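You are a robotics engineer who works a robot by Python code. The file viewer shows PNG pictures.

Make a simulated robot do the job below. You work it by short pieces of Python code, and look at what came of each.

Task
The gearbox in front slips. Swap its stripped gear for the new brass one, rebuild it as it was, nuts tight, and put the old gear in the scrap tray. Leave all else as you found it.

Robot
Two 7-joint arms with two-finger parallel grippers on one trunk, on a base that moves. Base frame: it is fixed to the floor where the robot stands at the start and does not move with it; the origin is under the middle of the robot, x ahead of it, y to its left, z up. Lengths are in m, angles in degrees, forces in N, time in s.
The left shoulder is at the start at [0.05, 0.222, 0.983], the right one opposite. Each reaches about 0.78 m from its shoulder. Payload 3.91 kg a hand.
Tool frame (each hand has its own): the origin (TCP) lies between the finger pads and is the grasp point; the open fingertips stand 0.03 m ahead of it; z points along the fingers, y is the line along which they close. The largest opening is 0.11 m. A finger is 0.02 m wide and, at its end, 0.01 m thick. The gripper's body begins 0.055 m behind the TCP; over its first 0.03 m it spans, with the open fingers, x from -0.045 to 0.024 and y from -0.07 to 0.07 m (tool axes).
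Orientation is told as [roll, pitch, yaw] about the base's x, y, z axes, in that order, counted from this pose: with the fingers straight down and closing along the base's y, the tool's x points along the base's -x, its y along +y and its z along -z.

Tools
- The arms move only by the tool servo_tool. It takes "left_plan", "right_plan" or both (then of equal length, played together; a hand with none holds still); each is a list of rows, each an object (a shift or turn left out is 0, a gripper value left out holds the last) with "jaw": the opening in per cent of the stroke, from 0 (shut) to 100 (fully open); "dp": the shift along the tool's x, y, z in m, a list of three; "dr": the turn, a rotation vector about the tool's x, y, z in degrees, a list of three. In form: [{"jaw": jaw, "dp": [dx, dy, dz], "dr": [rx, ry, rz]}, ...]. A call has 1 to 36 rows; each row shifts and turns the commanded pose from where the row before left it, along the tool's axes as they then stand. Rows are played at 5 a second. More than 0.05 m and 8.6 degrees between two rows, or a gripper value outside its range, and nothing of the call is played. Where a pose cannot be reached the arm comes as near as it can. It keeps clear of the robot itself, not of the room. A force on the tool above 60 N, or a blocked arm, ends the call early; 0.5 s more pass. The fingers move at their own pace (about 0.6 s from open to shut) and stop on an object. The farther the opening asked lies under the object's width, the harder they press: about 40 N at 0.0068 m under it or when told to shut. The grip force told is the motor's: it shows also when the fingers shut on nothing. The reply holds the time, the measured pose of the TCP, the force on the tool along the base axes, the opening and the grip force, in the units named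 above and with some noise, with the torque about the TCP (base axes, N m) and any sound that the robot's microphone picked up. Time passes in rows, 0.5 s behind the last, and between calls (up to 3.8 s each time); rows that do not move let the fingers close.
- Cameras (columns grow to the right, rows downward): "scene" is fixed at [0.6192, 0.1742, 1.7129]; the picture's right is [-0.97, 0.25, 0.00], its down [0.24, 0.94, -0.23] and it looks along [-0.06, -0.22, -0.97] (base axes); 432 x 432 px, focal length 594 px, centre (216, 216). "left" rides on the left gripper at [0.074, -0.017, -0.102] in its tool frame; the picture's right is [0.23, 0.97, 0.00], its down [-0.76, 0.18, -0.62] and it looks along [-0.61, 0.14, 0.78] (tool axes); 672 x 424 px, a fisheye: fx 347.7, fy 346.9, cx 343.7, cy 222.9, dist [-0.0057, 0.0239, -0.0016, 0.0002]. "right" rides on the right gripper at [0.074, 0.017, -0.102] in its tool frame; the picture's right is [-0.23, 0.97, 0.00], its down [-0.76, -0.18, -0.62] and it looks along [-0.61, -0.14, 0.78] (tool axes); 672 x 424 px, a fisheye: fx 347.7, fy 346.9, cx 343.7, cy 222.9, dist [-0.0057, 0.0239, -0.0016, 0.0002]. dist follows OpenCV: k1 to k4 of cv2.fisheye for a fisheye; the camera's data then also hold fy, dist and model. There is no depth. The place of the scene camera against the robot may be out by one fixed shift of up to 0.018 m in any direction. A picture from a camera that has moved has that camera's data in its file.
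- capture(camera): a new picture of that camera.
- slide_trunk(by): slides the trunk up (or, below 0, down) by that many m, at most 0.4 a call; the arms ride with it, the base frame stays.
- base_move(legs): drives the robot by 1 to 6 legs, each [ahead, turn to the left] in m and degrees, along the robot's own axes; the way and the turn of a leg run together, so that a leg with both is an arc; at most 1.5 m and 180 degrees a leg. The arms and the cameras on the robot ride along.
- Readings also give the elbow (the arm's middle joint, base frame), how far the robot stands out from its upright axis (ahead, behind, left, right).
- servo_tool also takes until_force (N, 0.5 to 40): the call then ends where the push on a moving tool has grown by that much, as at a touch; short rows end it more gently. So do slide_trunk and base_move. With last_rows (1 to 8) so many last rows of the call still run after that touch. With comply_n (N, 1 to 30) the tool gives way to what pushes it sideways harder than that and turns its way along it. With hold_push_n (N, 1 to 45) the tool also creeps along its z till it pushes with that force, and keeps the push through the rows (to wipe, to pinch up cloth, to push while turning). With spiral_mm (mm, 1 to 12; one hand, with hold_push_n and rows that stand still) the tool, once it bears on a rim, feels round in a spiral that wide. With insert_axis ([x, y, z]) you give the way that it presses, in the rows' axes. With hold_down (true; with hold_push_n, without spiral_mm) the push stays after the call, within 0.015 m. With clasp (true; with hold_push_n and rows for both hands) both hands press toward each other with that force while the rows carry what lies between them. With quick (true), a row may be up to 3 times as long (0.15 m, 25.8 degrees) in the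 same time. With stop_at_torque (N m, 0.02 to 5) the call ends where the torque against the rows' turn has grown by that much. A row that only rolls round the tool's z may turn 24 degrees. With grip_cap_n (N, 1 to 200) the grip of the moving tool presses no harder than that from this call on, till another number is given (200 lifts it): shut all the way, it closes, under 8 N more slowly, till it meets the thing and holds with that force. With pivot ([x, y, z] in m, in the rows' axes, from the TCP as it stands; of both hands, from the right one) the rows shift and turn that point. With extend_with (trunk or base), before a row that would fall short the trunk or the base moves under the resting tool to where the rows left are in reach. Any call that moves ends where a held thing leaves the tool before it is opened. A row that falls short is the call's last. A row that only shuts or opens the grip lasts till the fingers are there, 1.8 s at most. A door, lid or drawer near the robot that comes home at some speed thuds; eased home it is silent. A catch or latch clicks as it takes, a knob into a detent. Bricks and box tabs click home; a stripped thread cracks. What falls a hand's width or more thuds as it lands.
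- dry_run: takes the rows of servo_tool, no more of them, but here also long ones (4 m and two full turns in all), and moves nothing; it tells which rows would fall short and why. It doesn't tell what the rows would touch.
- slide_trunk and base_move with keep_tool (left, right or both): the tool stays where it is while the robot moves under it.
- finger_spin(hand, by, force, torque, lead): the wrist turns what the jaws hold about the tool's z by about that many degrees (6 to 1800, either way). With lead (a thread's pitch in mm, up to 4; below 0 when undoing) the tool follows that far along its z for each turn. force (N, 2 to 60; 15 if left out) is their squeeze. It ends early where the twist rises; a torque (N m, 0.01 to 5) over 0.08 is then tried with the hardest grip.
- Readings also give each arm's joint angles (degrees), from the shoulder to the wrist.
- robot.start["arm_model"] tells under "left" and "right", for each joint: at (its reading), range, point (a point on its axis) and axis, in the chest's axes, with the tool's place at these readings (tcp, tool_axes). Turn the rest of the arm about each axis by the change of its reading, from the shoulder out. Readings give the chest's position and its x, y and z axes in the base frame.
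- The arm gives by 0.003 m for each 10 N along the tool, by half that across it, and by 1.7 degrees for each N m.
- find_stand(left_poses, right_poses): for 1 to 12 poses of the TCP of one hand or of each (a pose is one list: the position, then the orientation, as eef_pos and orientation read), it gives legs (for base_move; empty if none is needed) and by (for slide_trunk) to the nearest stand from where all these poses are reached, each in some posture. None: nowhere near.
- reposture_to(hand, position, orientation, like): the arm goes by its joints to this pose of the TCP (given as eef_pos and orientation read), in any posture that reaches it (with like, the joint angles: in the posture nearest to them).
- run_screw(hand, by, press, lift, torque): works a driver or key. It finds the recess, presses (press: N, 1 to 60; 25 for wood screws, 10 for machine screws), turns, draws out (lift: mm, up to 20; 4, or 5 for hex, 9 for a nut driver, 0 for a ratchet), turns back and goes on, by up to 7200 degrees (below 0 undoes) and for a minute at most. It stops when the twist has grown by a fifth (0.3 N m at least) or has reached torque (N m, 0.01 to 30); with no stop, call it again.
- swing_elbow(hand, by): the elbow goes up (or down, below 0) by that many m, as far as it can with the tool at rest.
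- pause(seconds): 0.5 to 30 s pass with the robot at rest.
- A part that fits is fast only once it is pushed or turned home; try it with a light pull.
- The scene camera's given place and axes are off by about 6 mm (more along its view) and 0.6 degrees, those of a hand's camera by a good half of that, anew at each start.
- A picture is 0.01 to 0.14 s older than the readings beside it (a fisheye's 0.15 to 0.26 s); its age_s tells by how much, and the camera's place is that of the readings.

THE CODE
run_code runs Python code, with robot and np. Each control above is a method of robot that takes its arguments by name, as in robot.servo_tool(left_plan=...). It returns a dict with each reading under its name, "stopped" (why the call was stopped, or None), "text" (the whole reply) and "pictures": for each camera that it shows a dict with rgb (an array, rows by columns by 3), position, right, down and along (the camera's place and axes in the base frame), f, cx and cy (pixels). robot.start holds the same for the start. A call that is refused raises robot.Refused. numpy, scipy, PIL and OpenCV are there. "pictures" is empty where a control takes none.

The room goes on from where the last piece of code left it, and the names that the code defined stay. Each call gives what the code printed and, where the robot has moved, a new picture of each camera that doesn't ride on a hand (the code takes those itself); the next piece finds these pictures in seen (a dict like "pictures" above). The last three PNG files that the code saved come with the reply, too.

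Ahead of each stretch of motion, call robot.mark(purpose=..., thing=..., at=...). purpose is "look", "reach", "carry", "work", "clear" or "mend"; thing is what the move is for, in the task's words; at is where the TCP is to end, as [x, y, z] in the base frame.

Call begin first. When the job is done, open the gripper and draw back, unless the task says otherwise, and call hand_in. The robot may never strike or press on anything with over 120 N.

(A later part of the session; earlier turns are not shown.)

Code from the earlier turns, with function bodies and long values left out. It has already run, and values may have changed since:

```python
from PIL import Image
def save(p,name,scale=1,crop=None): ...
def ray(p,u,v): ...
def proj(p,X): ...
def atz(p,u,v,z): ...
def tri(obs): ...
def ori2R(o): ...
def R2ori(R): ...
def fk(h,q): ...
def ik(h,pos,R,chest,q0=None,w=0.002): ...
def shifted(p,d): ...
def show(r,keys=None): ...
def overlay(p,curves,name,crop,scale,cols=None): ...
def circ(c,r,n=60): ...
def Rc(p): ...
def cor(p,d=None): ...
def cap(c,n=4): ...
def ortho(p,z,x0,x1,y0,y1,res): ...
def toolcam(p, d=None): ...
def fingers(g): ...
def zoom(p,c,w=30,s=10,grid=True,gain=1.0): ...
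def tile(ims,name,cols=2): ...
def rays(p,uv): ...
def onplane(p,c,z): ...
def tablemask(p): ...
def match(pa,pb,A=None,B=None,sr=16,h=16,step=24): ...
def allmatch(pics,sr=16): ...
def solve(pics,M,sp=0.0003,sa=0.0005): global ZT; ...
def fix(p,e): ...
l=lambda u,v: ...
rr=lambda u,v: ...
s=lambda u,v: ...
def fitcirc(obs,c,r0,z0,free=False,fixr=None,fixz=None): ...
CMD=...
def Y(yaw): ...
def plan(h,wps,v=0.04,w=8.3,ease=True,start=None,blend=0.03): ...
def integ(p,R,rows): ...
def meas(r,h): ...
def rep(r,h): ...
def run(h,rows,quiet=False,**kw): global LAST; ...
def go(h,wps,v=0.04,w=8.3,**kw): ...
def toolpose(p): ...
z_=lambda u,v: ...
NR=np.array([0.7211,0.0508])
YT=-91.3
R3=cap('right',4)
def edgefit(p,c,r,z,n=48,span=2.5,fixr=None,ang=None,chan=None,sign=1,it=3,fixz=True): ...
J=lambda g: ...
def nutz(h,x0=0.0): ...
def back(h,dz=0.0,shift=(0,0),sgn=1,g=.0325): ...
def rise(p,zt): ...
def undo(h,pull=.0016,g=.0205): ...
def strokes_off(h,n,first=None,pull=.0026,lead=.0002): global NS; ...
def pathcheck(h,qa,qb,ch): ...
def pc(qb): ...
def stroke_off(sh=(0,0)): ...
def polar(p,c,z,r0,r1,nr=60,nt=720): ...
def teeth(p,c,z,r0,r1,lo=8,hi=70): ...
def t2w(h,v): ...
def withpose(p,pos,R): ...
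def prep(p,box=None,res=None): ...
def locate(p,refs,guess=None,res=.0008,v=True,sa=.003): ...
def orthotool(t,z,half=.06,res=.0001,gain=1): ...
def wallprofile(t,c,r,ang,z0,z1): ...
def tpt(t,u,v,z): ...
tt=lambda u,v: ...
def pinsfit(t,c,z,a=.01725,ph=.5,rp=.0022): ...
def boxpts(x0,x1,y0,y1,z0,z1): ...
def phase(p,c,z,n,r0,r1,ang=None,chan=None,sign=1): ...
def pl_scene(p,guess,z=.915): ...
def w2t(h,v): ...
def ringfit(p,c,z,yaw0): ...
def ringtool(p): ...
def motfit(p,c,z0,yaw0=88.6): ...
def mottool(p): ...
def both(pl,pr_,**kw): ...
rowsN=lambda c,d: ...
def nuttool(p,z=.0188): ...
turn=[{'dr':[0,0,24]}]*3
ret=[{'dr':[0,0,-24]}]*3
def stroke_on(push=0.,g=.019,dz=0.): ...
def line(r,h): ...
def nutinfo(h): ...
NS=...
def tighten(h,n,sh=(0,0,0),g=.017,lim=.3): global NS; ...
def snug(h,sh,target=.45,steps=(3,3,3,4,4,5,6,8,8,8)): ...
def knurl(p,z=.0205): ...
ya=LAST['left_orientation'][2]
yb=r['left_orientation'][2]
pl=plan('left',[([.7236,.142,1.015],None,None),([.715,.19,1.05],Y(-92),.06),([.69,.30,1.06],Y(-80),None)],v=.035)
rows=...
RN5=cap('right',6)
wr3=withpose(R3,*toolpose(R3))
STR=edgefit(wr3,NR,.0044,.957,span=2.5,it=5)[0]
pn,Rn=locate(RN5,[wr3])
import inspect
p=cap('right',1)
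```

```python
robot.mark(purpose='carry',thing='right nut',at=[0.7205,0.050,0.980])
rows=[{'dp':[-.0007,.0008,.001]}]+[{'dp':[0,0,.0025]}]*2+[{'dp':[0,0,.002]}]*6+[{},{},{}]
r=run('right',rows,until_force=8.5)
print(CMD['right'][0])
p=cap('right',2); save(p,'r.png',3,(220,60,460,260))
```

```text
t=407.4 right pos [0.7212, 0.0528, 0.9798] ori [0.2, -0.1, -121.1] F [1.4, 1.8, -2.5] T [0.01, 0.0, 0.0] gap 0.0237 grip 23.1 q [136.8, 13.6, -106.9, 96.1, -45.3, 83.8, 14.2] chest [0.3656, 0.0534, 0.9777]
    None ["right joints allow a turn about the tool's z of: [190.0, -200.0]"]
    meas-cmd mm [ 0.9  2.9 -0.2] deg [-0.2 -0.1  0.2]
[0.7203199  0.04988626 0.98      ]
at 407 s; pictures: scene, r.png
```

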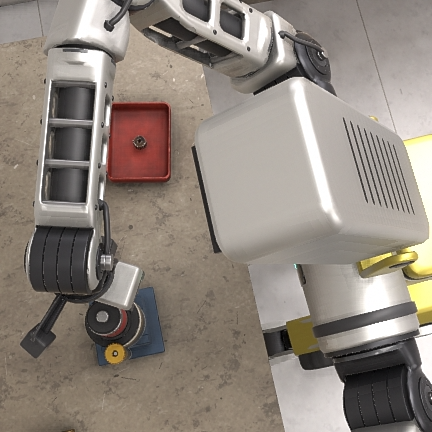

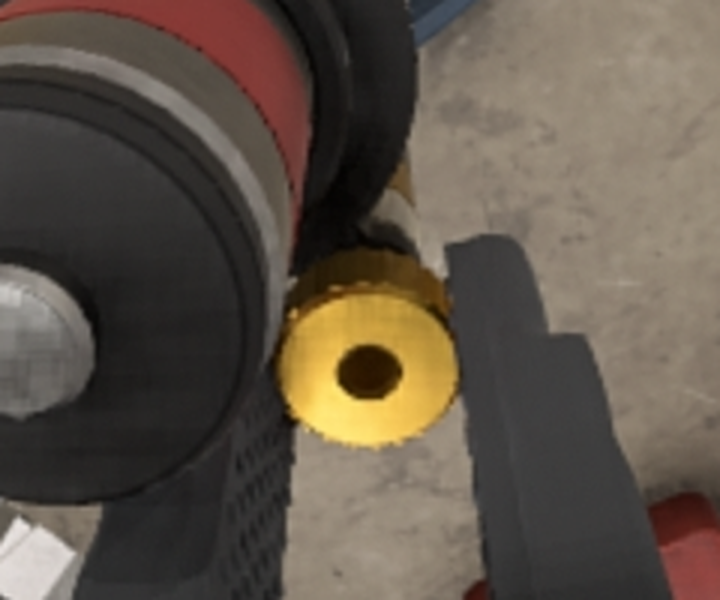

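```python
r=run('right',[{'dp':[0,0,.001]}]*4+[{},{},{}],until_force=4)
print(CMD['right'][0])
p=cap('right',2); save(p,'r.png',3,(220,60,460,260))
print(nuttool(p))
```

```text
t=408.8 right pos [0.7211, 0.0528, 0.9798] ori [0.2, 0.2, -121.0] F [-0.1, 2.8, -0.5] T [0.03, -0.02, 0.02] gap 0.0237 grip 22.3 q [136.8, 13.7, -106.8, 96.3, -45.4, 83.7, 14.3] chest [0.3656, 0.0534, 0.9777]
    stopped in row 4 (right hand): the force on the tool changed by as much as was asked; the commanded pose now lies on the row's line, as far along as the tool got ["right joints allow a turn about the tool's z of: [190.0, -200.0]", "stopped in row 4 (right hand): the force on the tool changed by as much as was asked; the commanded pose now lies on the row's line, as far along as the tool got"]
    meas-cmd mm [0.8 2.9 3.8] deg [ 0.1 -0.3  0.3]
[0.7211 0.0528 0.9798]
(array([-0.0005, -0.0005]), (array([-0.0011, -0.0002]), np.float64(0.0042)))
at 409 s; pictures: scene, r.png
```

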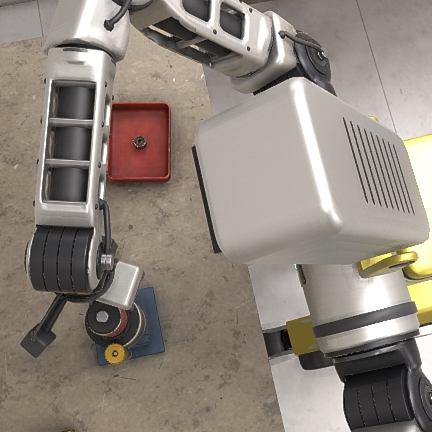

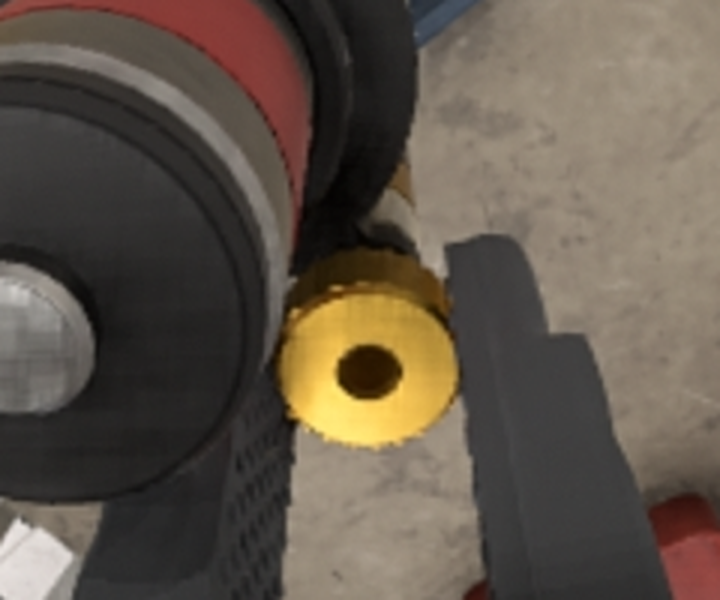

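```python
CMD['right']=[np.array([0.7203,0.0499,0.9798]),Y(-121.3)]
robot.mark(purpose='work',thing='right nut',at=[0.7203,0.051,0.979])
NS=0
rows=[{'jaw':J(.0325)},{'dp':w2t('right',[0,.0012,0]),'dr':[0,0,-22]},{'dr':[0,0,-22]},{'dr':[0,0,-22]},{},{'jaw':J(.019)},{'dp':[0,0,.0016]}]+turn+[{'dp':[0,0,-.0016]},{},{}]
r=run('right',rows); NS+=1
p=cap('right',2); save(p,'r.png',3,(220,60,460,260))
print(nuttool(p))
```

```text
t=412.2 right pos [0.72, 0.0513, 0.9792] ori [0.2, -0.5, -127.1] F [-0.3, -2.4, 0.6] T [-0.04, -0.01, -0.02] gap 0.024 grip 23.5 q [137.4, 13.2, -107.7, 96.0, -44.6, 83.6, 19.9] chest [0.3654, 0.053, 0.9781]
    None ["right joints allow a turn about the tool's z of: [190.0, -210.0]"]
    meas-cmd mm [-0.3  0.2 -0.6] deg [-0.5  0.1  0.2]
(array([ 0.0001, -0.0005]), (array([-0.0003, -0.0002]), np.float64(0.0043)))
at 412 s; pictures: scene, r.png
```

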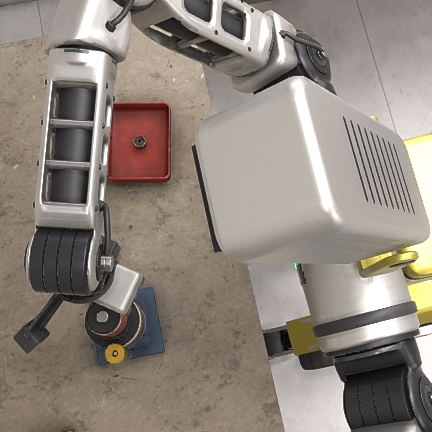

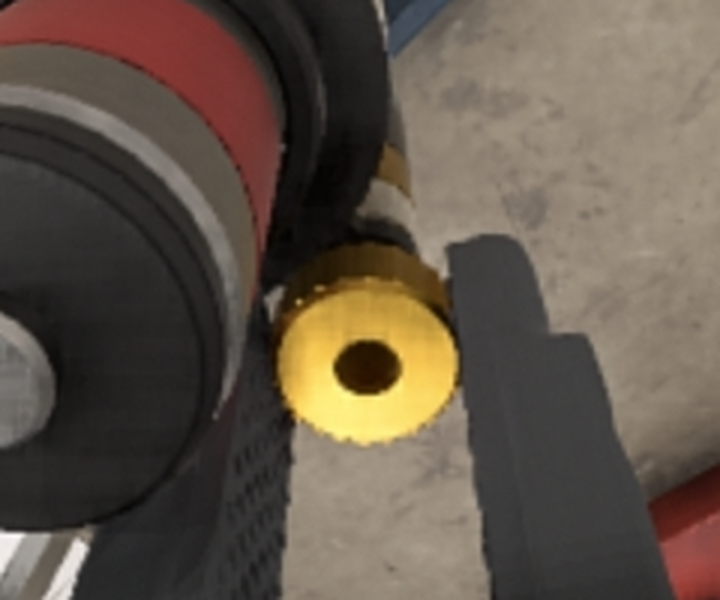

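```python
r=run('right',stroke_on(.0016,dz=.0005)+stroke_on(.0016,dz=.0003),quiet=True); NS+=2; line(r,'right')
r=run('right',[{'dp':[0,0,-.0025]},{},{},{}])
r=run('right',[{'dp':[0,0,.0025]},{}],quiet=True); line(r,'right')
p=cap('right',2); save(p,'r.png',3,(220,60,460,260))
```

```text
3 418.5 None [0.7201, 0.0516, 0.9785] [0.2, -0.4, -127.1] [-2.0, -0.6, 0.4] [0.02, 0.04, 0.04] 0.024
t=419.4 right pos [0.7204, 0.052, 0.9788] ori [0.3, -0.6, -127.1] F [-1.7, -1.4, -6.6] T [-0.06, 0.03, 0.01] gap 0.024 grip 23.7 q [137.2, 13.1, -107.6, 95.9, -44.7, 83.7, 19.8] chest [0.3658, 0.0532, 0.9777]
    None ["right joints allow a turn about the tool's z of: [190.0, -210.0]"]
    meas-cmd mm [ 0.1  0.9 -2.7] deg [-0.7  0.1  0.2]
3 419.9 None [0.7203, 0.0515, 0.9785] [0.2, -0.2, -127.1] [-1.5, -0.5, -1.9] [-0.03, 0.07, 0.07] 0.024
at 420 s; pictures: scene, r.png
```

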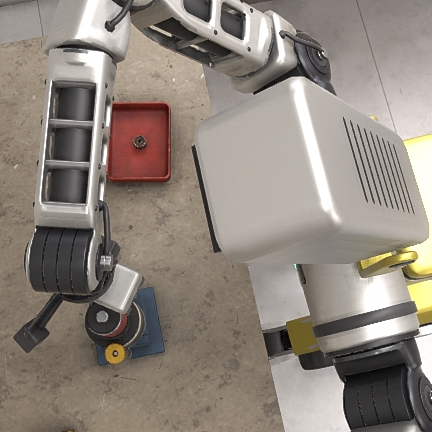

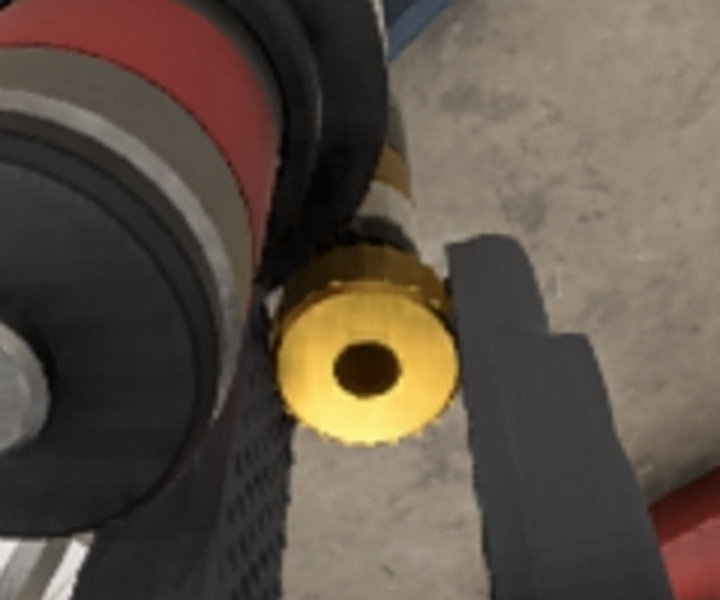

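```python
for k in range(4):
    r=run('right',stroke_on(g=.0205,dz=.0004 if k<2 else 0)+stroke_on(g=.0205)+stroke_on(g=.0205),quiet=True); NS+=3; line(r,'right')
    if r['stopped'] or abs(r['right_torque'][2])>.12: break
print(CMD['right'][0])
p=cap('right',2); save(p,'r.png',3,(220,60,460,260)); print(nuttool(p))
```

```text
6 428.3 None [0.7203, 0.0517, 0.9782] [0.2, -0.3, -127.5] [-0.1, -0.5, -0.2] [-0.04, -0.03, 0.02] 0.024
9 436.5 None [0.7206, 0.0519, 0.9783] [0.3, 0.1, -127.5] [0.8, -0.5, 0.1] [0.02, 0.0, 0.04] 0.0234
12 444.8 None [0.72, 0.0517, 0.9763] [0.3, -0.3, -127.6] [-1.4, -3.6, 0.7] [0.05, 0.12, 0.0] 0.0233
15 453.2 None [0.7191, 0.0524, 0.9773] [0.3, -0.3, -127.6] [-0.6, -3.9, 0.6] [-0.16, -0.01, 0.01] 0.0233
[0.7203 0.0511 0.9782]
(array([ 0.001 , -0.0003]), (array([ 0.0004, -0.0001]), np.float64(0.0042)))
at 453 s; pictures: scene, r.png
```

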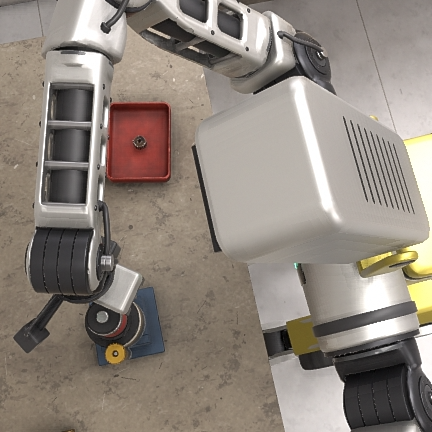

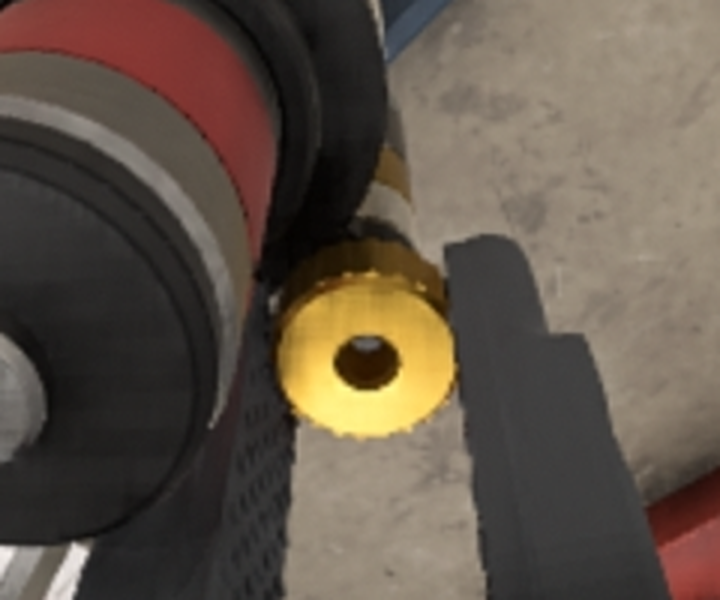

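```python
r=tighten('right',7,sh=(0,.0004,0))
print(CMD['right'][0],R2ori(CMD['right'][1]))
p=cap('right',2); save(p,'r.png',3,(220,60,460,260)); print(nuttool(p))
```

```text
16 456.9 None [0.7197, 0.0518, 0.9785] [0.1, -0.3, -127.3] [1.4, -0.8, -0.2] [0.08, 0.22, -0.01] 0.023
17 460.2 None [0.7208, 0.0507, 0.9781] [0.3, -0.3, -127.4] [-1.5, -3.8, 1.9] [-0.01, 0.02, 0.03] 0.023
18 464.1 None [0.7212, 0.0517, 0.9784] [0.3, -0.2, -127.4] [0.0, -2.5, 1.1] [-0.03, -0.13, 0.02] 0.023
19 467.4 None [0.72, 0.0521, 0.9784] [0.2, -0.4, -127.6] [0.3, -2.2, 1.4] [0.01, -0.02, 0.02] 0.023
20 471.3 None [0.7201, 0.0525, 0.9784] [0.3, -0.3, -127.2] [-0.3, -4.1, -0.1] [-0.07, -0.01, 0.12] 0.023
21 474.6 stopped in row 3 (right hand): the torque grew by the amount asked; the commanded pose is now the measured one [0.7209, 0.0525, 0.9787] [0.2, -0.4, -87.4] [2.8, -1.8, 0.6] [0.07, -0.01, -0.23] 0.023
stopped in row 3 (right hand): the torque grew by the amount asked; the commanded pose is now the measured one
[0.7203 0.0515 0.9782] [  0.    0.  -87.4]
(array([0.0019, 0.0001]), (array([-0.0001, -0.0014]), np.float64(0.0045)))
at 475 s; pictures: scene, r.png
```

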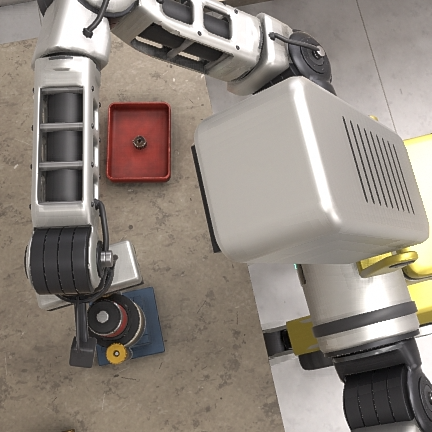

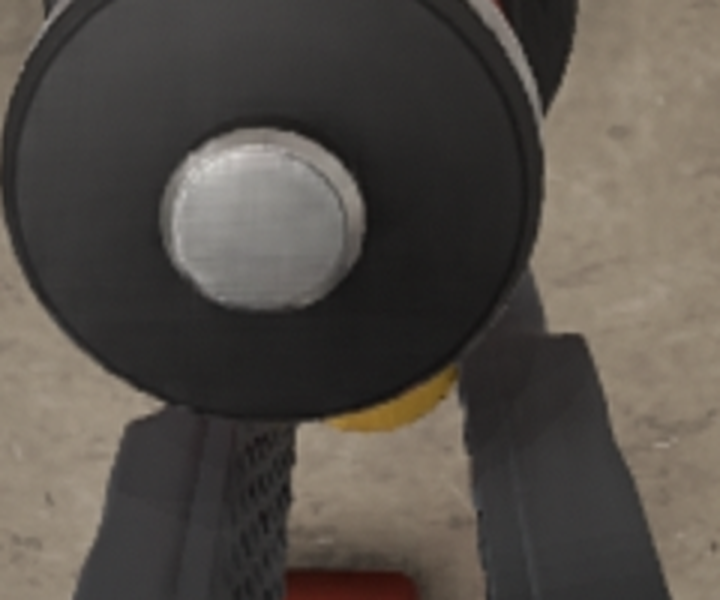

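```python
keep=CMD['right'][0].copy()
r=run('right',[{'jaw':0}]+[{'dr':[0,0,3]}]*6+[{},{},{}],stop_at_torque=.6)
if r['stopped']: CMD['right']=[keep,Y(r['right_orientation'][2])]
print(r['text'])
```

```text
t=477.6 right pos [0.7186, 0.053, 0.9793] ori [0.2, -0.7, -103.9] F [-2.2, -1.0, 0.7] T [-0.06, 0.19, 0.36] gap 0.0236 grip 36.0 q [130.5, 14.5, -100.0, 96.0, -51.2, 88.6, 1.3] chest [0.3662, 0.0538, 0.9786]
    None ["right joints allow a turn about the tool's z of: [210.0, -180.0]"]
    meas-cmd mm [-1.7  1.5  1.1] deg [-0.7 -0.   1.5]
time_s: 477.6
left_eef_pos: [0.6896, 0.299, 1.0608]
left_orientation: [-0.2, 0.1, -79.6]
left_force: [0.6, -0.6, 0.3]
left_mean force: [-0.07, 0.01, 0.02]
left_torque: [-0.02, 0.02, 0.02]
left_finger_gap: 0.0601
left_finger_force: 0.1
left_joint angles: [143.4, 54.1, -101.1, 105.0, 129.8, -112.7, -23.9]
left_elbow: [0.5312, 0.5052, 1.1292]
right_eef_pos: [0.7186, 0.053, 0.9793]
right_orientation: [0.2, -0.7, -103.9]
right_force: [-2.2, -1.0, 0.7]
right_mean force: [-2.62, -1.4, 0.03]
right_torque: [-0.06, 0.19, 0.36]
right_finger_gap: 0.0236
right_finger_force: 36.0
right_joint angles: [130.5, 14.5, -100.0, 96.0, -51.2, 88.6, 1.3]
right_elbow: [0.6422, -0.222, 1.1636]
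right joints allow a turn about the tool's z of: [210.0, -180.0]
trunk travel left (down, up): [-0.221, 0.262]
robot x, y, heading: [0.3664, 0.0502, 0.3]
stands out: [0.414, 0.293, 0.518, 0.335]
chest position: [0.3662, 0.0538, 0.9786]
chest axes: [[1.0, 0.0042, 0.0003], [-0.0042, 1.0, 0.0001], [-0.0003, -0.0001, 1.0]]
at 478 s; pictures: scene
```

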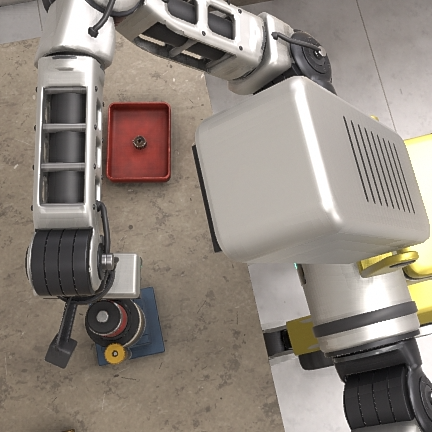

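```python
r=run('right',[{'dr':[0,0,2.5]}]*3+[{},{},{}],stop_at_torque=.15)
if r['stopped']: CMD['right']=[keep,Y(r['right_orientation'][2])]
```

```text
t=479.3 right pos [0.7186, 0.0527, 0.9793] ori [0.2, -0.4, -111.3] F [-3.0, 0.7, -0.8] T [0.05, 0.12, 0.29] gap 0.0238 grip 38.6 q [131.5, 14.7, -101.0, 96.3, -50.4, 87.6, 8.2] chest [0.3662, 0.054, 0.9786]
    None ["right joints allow a turn about the tool's z of: [200.0, -190.0]"]
    meas-cmd mm [-1.7  1.2  1.1] deg [-0.4 -0.   1.6]
at 479 s; pictures: scene
```

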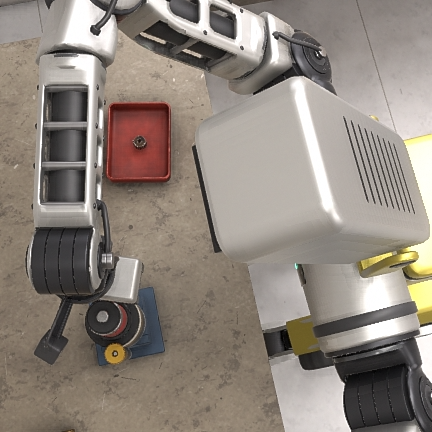

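```python
c=robot.capture(camera='right'); print([k for k in c.keys()]); print(c['text'][:600])
p=cap('right',3); save(p,'r.png',3,(220,60,460,260)); print(nuttool(p))
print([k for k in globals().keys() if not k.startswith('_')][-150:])
```

```text
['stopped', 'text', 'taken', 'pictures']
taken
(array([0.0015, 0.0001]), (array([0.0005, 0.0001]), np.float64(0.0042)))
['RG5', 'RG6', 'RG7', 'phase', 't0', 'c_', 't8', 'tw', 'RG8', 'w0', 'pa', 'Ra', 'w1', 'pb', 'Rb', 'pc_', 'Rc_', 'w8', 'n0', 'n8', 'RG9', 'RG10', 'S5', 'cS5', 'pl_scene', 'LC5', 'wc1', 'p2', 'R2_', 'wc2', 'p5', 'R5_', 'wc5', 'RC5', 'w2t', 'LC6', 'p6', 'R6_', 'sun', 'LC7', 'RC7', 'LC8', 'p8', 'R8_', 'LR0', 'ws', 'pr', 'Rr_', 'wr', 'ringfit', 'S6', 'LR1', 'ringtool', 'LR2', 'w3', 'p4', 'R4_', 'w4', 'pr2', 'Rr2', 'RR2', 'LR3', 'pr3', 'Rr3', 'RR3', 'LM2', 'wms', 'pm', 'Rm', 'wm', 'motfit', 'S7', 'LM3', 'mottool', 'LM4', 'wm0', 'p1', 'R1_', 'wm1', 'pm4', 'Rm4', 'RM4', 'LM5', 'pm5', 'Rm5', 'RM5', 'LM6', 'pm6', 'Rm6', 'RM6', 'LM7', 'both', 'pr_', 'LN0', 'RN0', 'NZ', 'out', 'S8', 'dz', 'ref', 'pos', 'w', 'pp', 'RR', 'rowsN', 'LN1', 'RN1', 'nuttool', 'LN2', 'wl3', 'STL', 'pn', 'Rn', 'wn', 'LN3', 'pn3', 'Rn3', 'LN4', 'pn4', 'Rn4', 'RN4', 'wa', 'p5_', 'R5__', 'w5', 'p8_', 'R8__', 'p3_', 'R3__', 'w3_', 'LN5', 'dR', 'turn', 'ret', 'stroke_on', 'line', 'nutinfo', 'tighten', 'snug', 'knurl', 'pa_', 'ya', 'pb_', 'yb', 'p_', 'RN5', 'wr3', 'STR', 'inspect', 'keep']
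at 479 s; pictures: r.png
```

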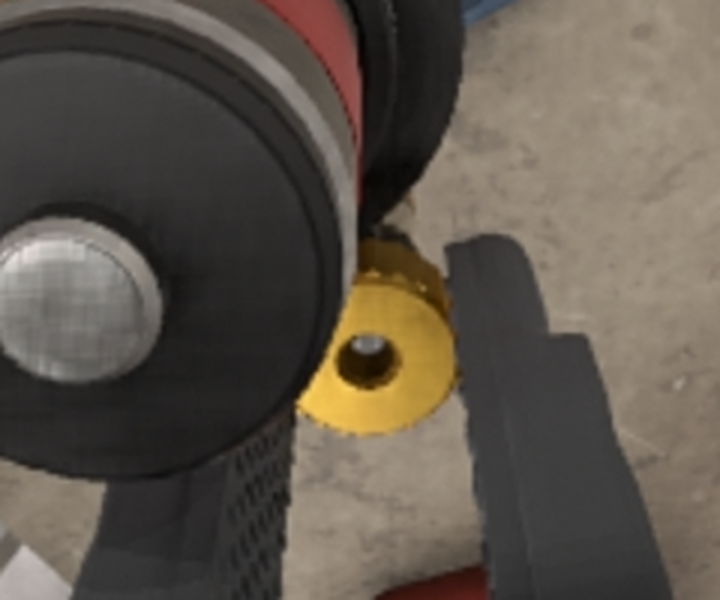

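```python
print(ya,yb)
PA=cap('right',6); print(knurl(PA))
```

```text
-81.9 -99.3
(array([ 0.0003, -0.0002]), array([[[133, 122, 106],
        [136, 123, 105],
        [138, 124, 102],
        ...,
        [115, 108,  99],
        [121, 113, 102],
        [129, 119, 105]],

       [[132, 122, 107],
        [135, 124, 107],
        [137, 124, 105],
        ...,
        [114, 107,  99],
        [120, 112, 102],
        [128, 119, 106]],

       [[132, 122, 109],
        [135, 124, 109],
        [137, 124, 107],
        ...,
        [113, 107, 100],
        [118, 112, 103],
        [126, 118, 107]],

       ...,

       [[ 68,  65,  61],
        [ 85,  82,  78],
        [104,  99,  95],
        ...,
        [ 28,  26,  24],
        [ 36,  34,  31],
        [ 51,  48,  45]],

       [[ 64,  61,  58],
        [ 83,  79,  76],
        [102,  97,  93],
        ...,
        [ 28,  26,  24],
        [ 33,  31,  29],
        [ 48,  45,  42]],

       [[ 61,  57,  54],
        [ 79,  75,  71],
        [ 98,  94,  89],
        ...,
        [ 28,  26,  24],
        [ 32,  30,  28],
        [ 45,  42,  39]]], shape=(40, 720, 3), dtype=uint8))
at 479 s; pictures: none, as the robot has not moved
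```

```python
r=run('right',[{'dr':[0,0,3]}]*3+[{},{},{}],stop_at_torque=.2)
if r['stopped']: CMD['right']=[keep,Y(r['right_orientation'][2])]
PB=cap('right',6)
a=knurl(PA)[1]; b=knurl(PB)[1]
im=np.vstack([a,np.zeros((4,720,3),'uint8'),b]); Image.fromarray(im).resize((1440,336),Image.LANCZOS).save('k.png')
ia=Image.fromarray(PA['rgb']).crop((300,130,390,220)).resize((630,630),Image.LANCZOS); ib=Image.fromarray(PB['rgb']).crop((300,130,390,220)).resize((630,630),Image.LANCZOS)
o=Image.new('RGB',(1260,630)); o.paste(ia,(0,0)); o.paste(ib,(630,0)); o.save('ab.png')
```

```text
t=480.6 right pos [0.7187, 0.0528, 0.9792] ori [0.1, -0.4, -120.7] F [-2.8, 1.0, -0.1] T [-0.03, 0.07, 0.22] gap 0.0239 grip 39.0 q [132.6, 14.3, -102.5, 96.1, -49.1, 86.8, 16.6] chest [0.3662, 0.054, 0.9786]
    None ["right joints allow a turn about the tool's z of: [190.0, -200.0]"]
    meas-cmd mm [-1.6  1.3  1. ] deg [-0.4  0.1  1.2]
at 481 s; pictures: scene, k.png, ab.png
```

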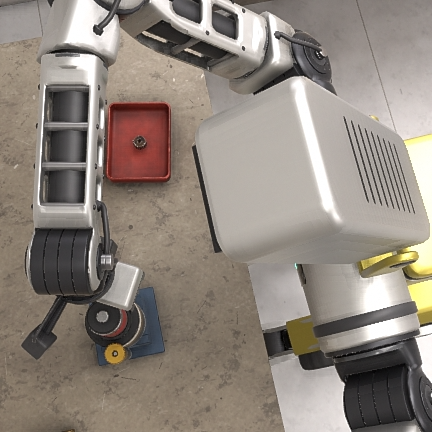

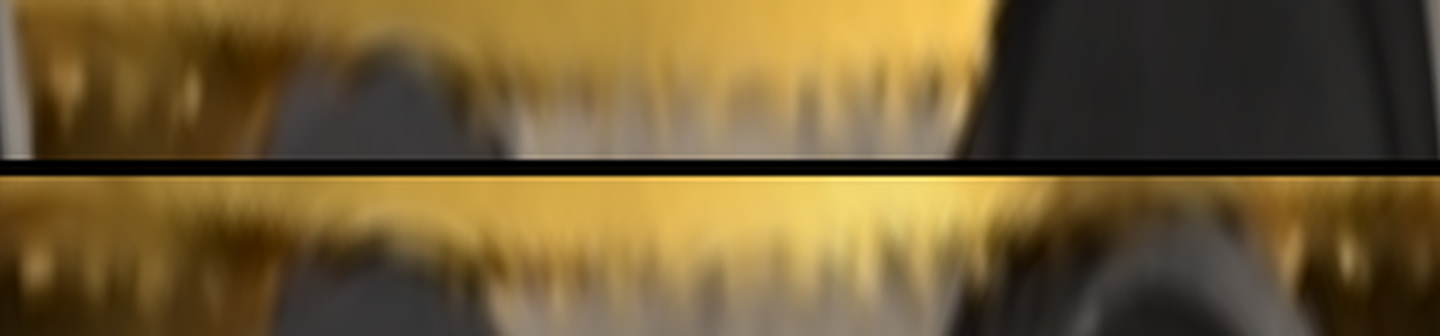

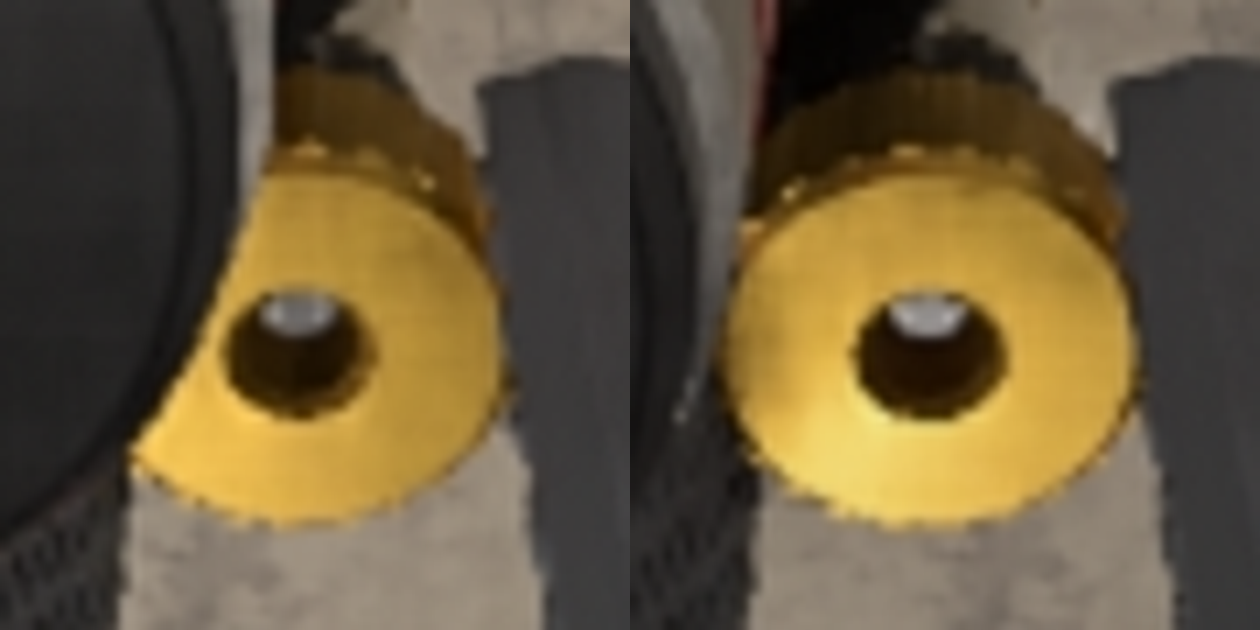

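```python
h='right'
yaw=R2ori(CMD[h][1])[2]; b=(YT+24)-yaw; m=int(np.ceil(b/24.-1e-6))
r=run(h,[{'jaw':J(.0325),'dp':w2t(h,[0,0.0003,0])}]+[{'dr':[0,0,-b/m]}]*m+[{},{'jaw':0},{},{}])
keep=CMD[h][0].copy()
r=run(h,[{'dr':[0,0,3]}]*5+[{},{},{}],stop_at_torque=.55)
if r['stopped']: CMD['right']=[keep,Y(r['right_orientation'][2])]
```

```text
t=483.1 right pos [0.7206, 0.0519, 0.9783] ori [-0.1, -1.0, -66.2] F [-2.3, -1.9, 0.0] T [-0.04, -0.09, 0.1] gap 0.023 grip 40.1 q [124.5, 15.2, -93.1, 96.1, -56.6, 93.4, -32.7] chest [0.3667, 0.054, 0.9791]
    None ["right joints allow a turn about the tool's z of: [250.0, -150.0]"]
    meas-cmd mm [0.3 0.1 0.1] deg [-1.  -0.3  1.1]
t=485.6 right pos [0.72, 0.0525, 0.9784] ori [-0.3, -0.6, -80.5] F [-2.5, -0.5, -0.1] T [-0.06, 0.07, 0.3] gap 0.0236 grip 40.4 q [127.1, 15.1, -96.0, 96.0, -54.0, 91.3, -20.1] chest [0.3656, 0.0528, 0.978]
    None ["right joints allow a turn about the tool's z of: [230.0, -160.0]"]
    meas-cmd mm [-0.3  0.7  0.2] deg [-0.6  0.2  1.8]
at 486 s; pictures: scene
```

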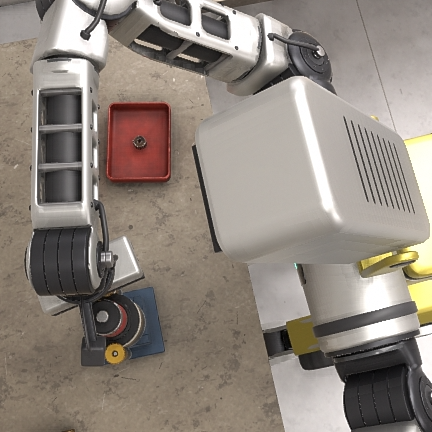

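```python
r=run(h,[{'dr':[0,0,3]}]*5+[{},{}],stop_at_torque=.25)
if r['stopped']: CMD['right']=[keep,Y(r['right_orientation'][2])]
p=cap('right',3); save(p,'r.png',2)
```

```text
t=487.2 right pos [0.72, 0.0526, 0.9784] ori [0.1, -0.7, -96.2] F [-2.8, -0.2, 3.7] T [-0.01, 0.16, 0.1] gap 0.0234 grip 40.1 q [129.1, 14.9, -98.3, 96.0, -52.4, 89.7, -5.5] chest [0.3655, 0.0528, 0.9781]
    None ["right joints allow a turn about the tool's z of: [220.0, -180.0]"]
    meas-cmd mm [-0.3  0.8  0.2] deg [-0.7 -0.   1.1]
at 487 s; pictures: scene, r.png
```

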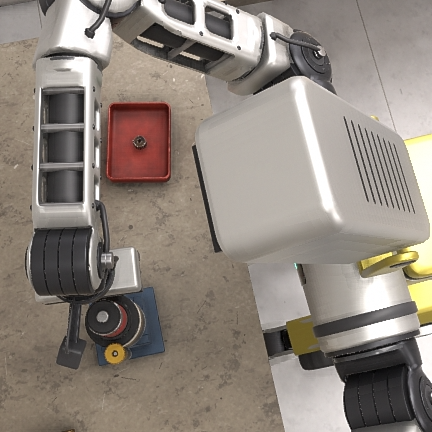

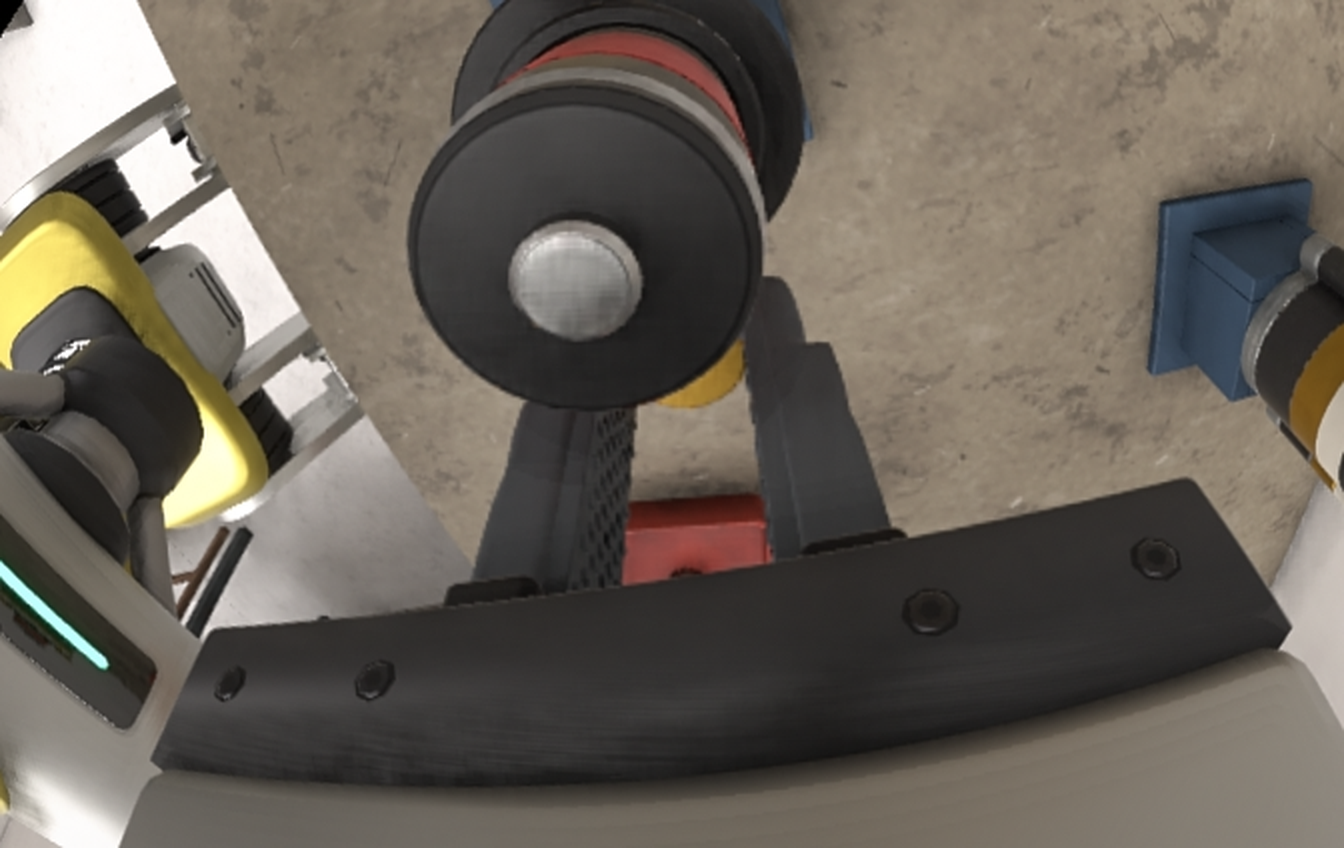

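```python
h='right'
end=[0.70,-0.10,1.07]
robot.mark(purpose='clear',thing='right nut',at=end)
p0=CMD[h][0].copy()
rows0=[{'jaw':J(.0325)},{}]
rows=plan(h,[(p0+[0,-.001,.02],None,None),(p0+[0,-.008,.045],None,None),(p0+[-.005,-.05,.075],None,.06),(end,Y(-90),.06)],v=0.025,w=8.3)
print(len(rows))
r=run(h,rows0+rows+[{},{},{}])
PR=cap('right',4); PL=cap('left',4); PS=cap('scene',6)
save(PS,'s.png',2.5); save(PR,'r.png',2); save(PL,'l.png',2)
```

```text
10
t=490.5 right pos [0.7028, -0.0998, 1.0724] ori [0.3, -0.3, -89.1] F [0.5, 0.4, -0.3] T [0.0, -0.02, 0.01] gap 0.0594 grip 0.1 q [140.4, 38.8, -97.3, 99.8, -46.9, 107.1, -25.7] chest [0.3658, 0.0528, 0.9779]
    None ["right joints allow a turn about the tool's z of: [220.0, -150.0]"]
    meas-cmd mm [2.8 0.2 2.4] deg [-0.3 -0.3  0.9]
at 491 s; pictures: scene, s.png, r.png, l.png
```

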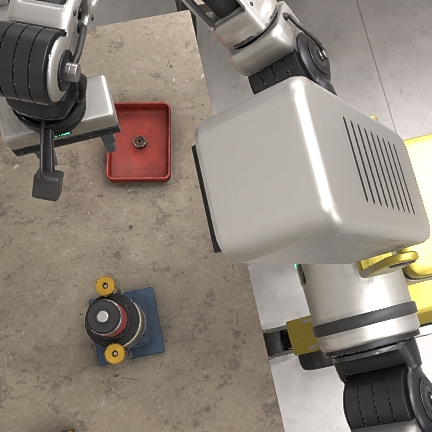

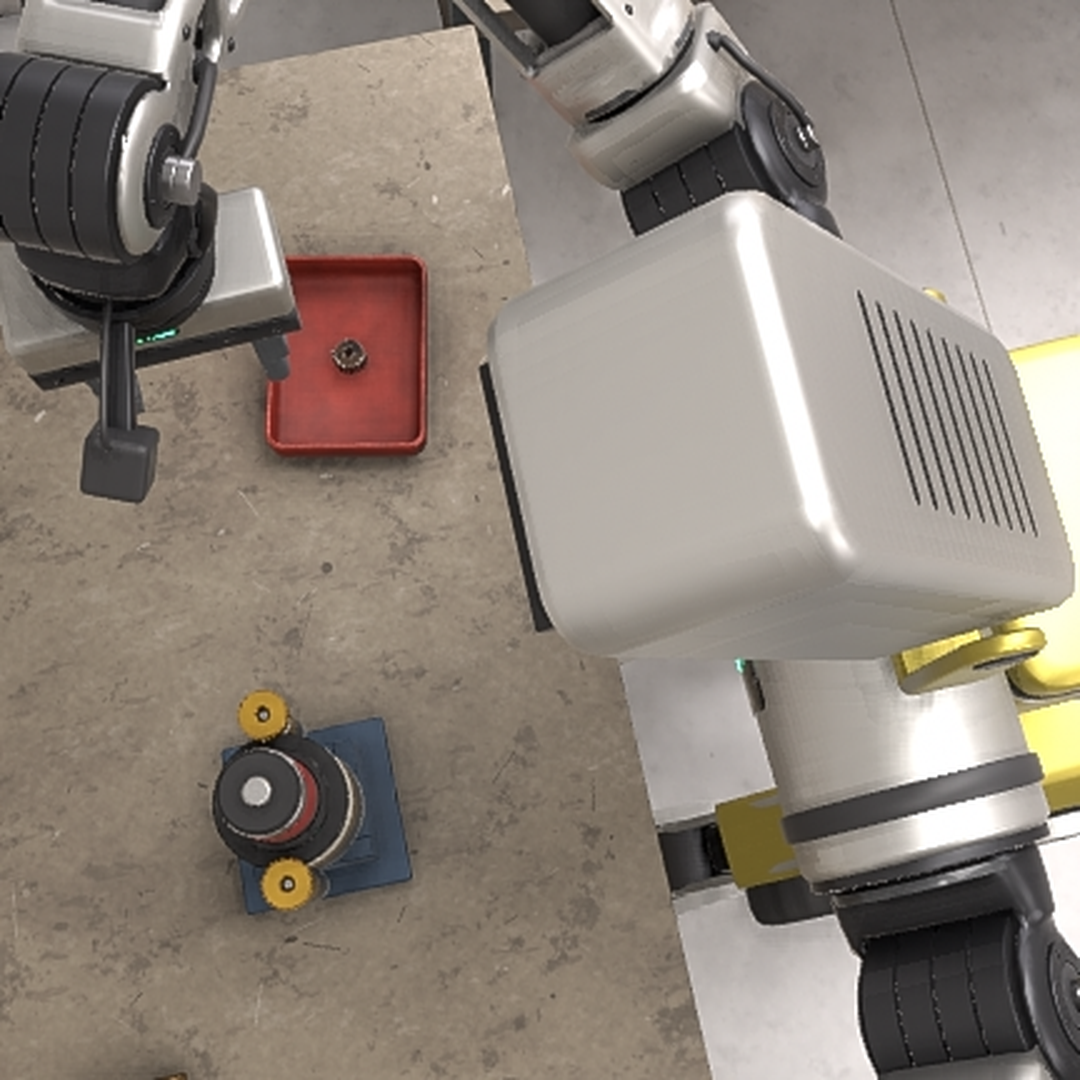

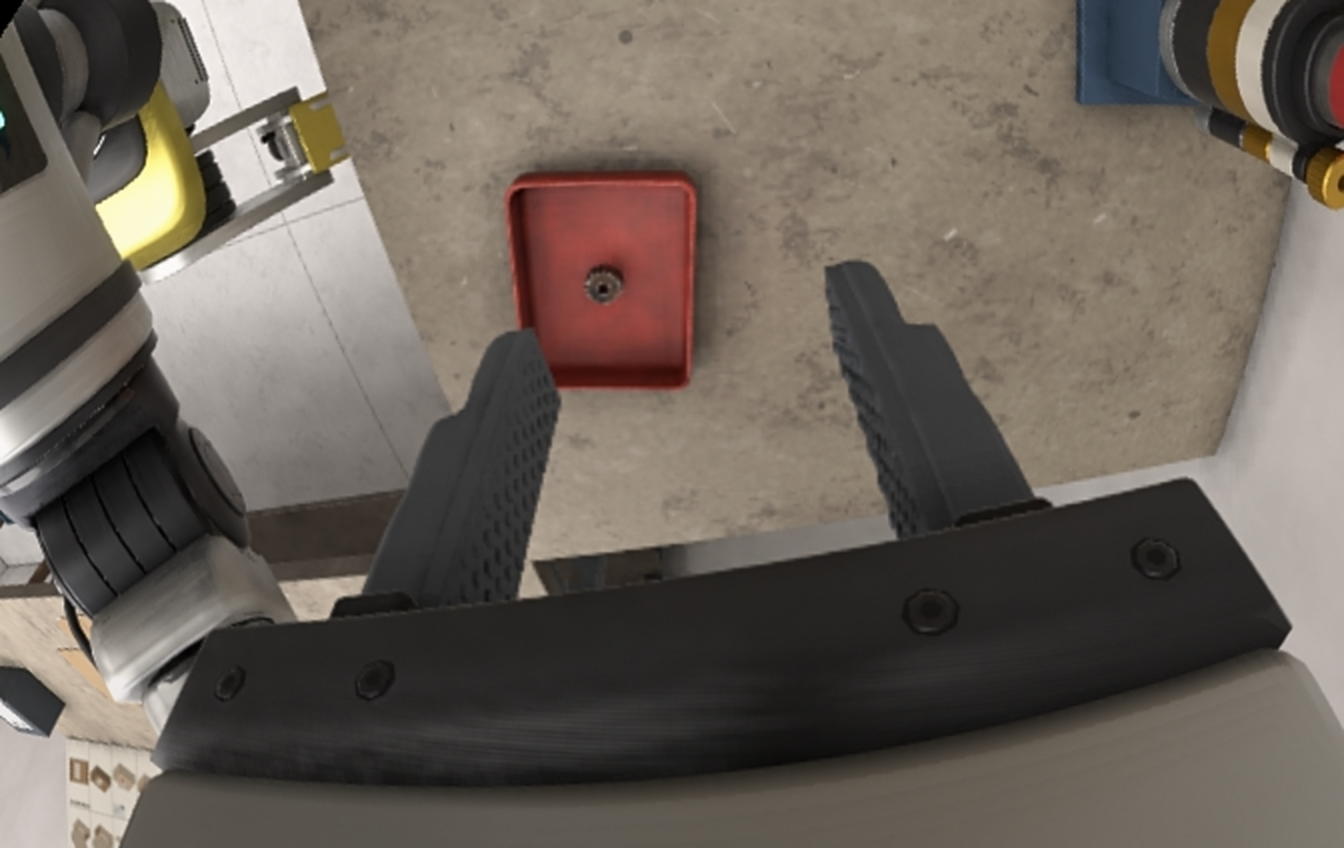

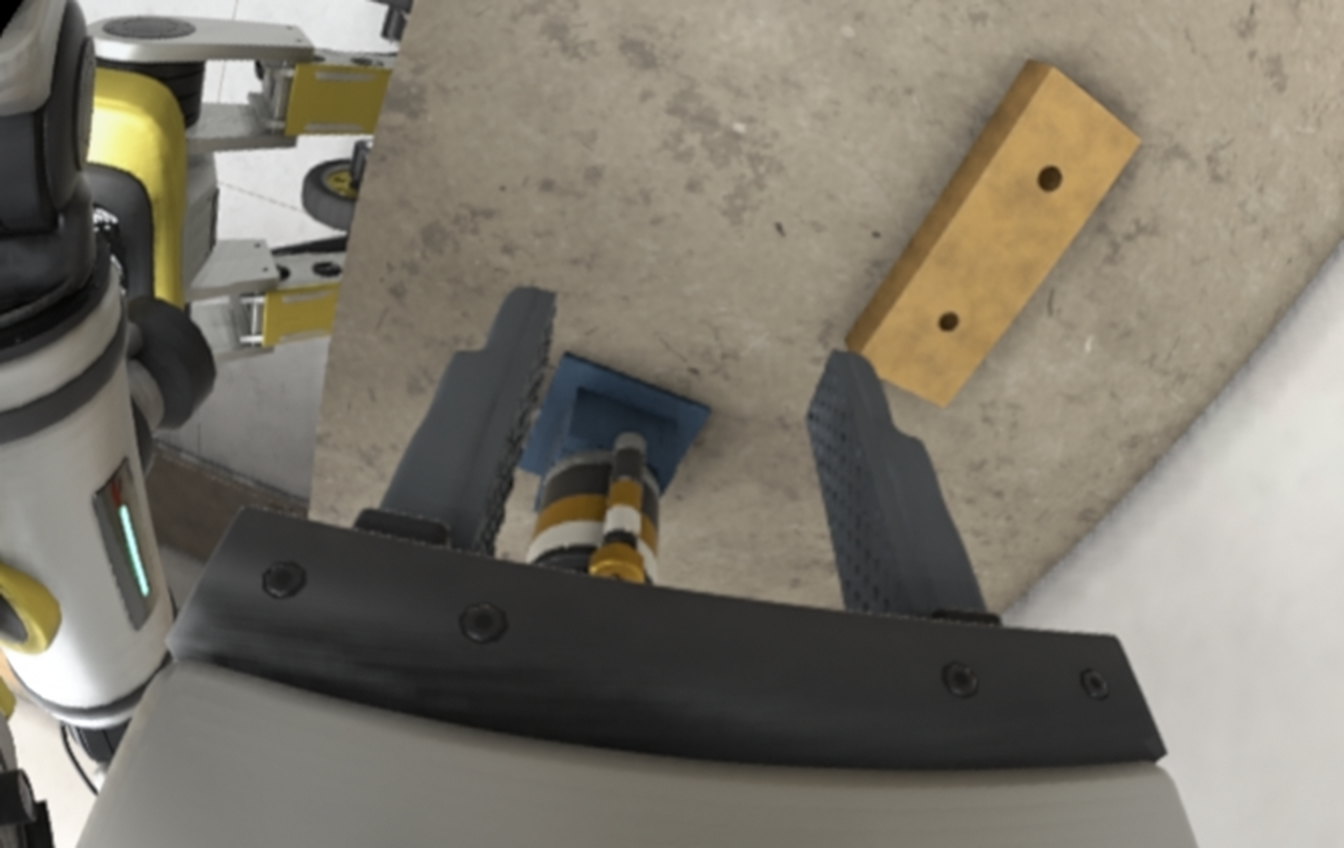

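```python
S0=robot.start['pictures']['scene']['rgb']
def cr(a,b,s): 
    im=Image.fromarray(np.asarray(a).astype('uint8')).crop(b); return im.resize((im.width*s,im.height*s),Image.LANCZOS)
b=(70,265,180,375); A=cr(S0,b,6); B=cr(PS['rgb'],b,6)
o=Image.new('RGB',(A.width*2+10,A.height)); o.paste(A,(0,0)); o.paste(B,(A.width+10,0)); o.save('cmp.png')
b=(0,0,260,432); A=cr(S0,b,2); B=cr(PS['rgb'],b,2)
o=Image.new('RGB',(A.width*2+10,A.height)); o.paste(A,(0,0)); o.paste(B,(A.width+10,0)); o.save('cmp2.png')
```

```text
at 491 s; pictures: cmp.png, cmp2.png
```

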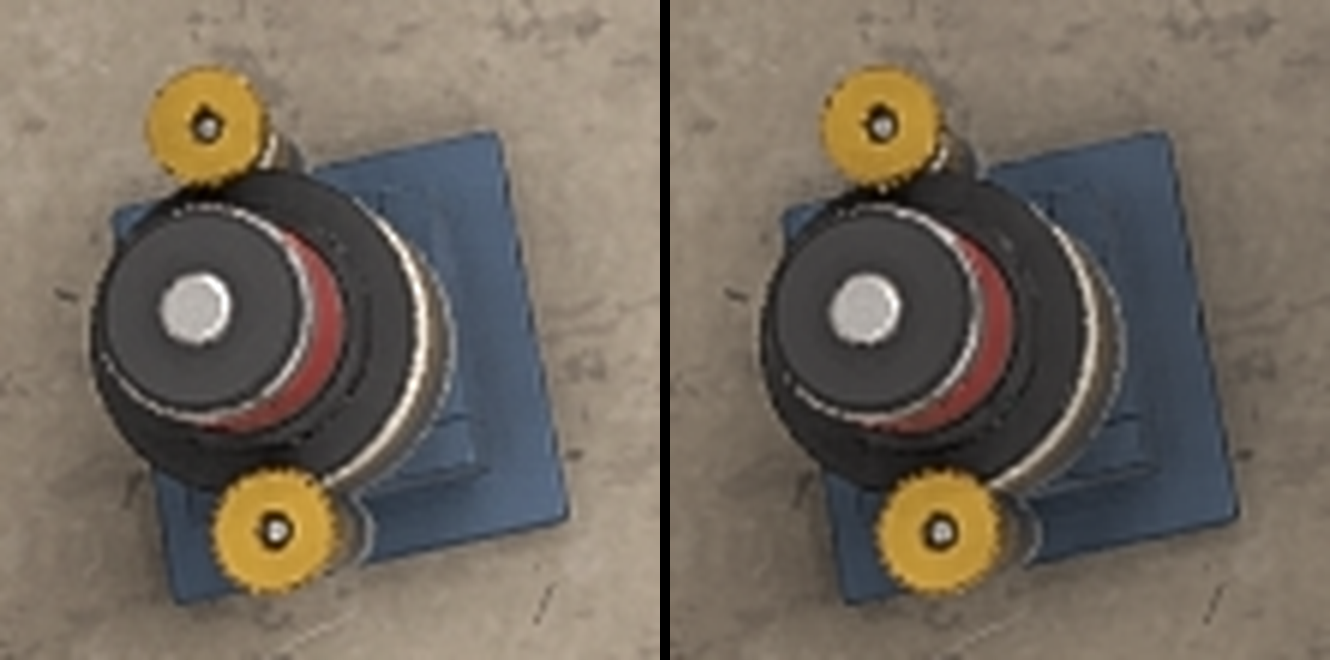

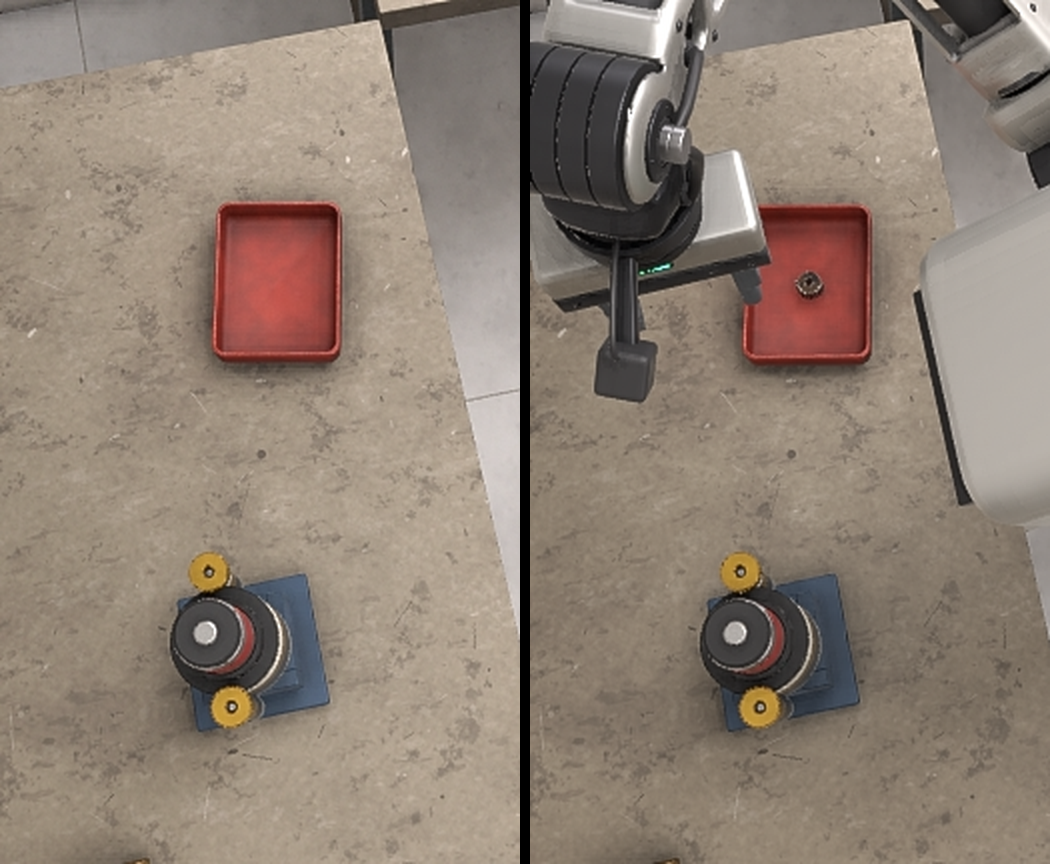

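Request:
hand_in()

```text
Handed in.
```

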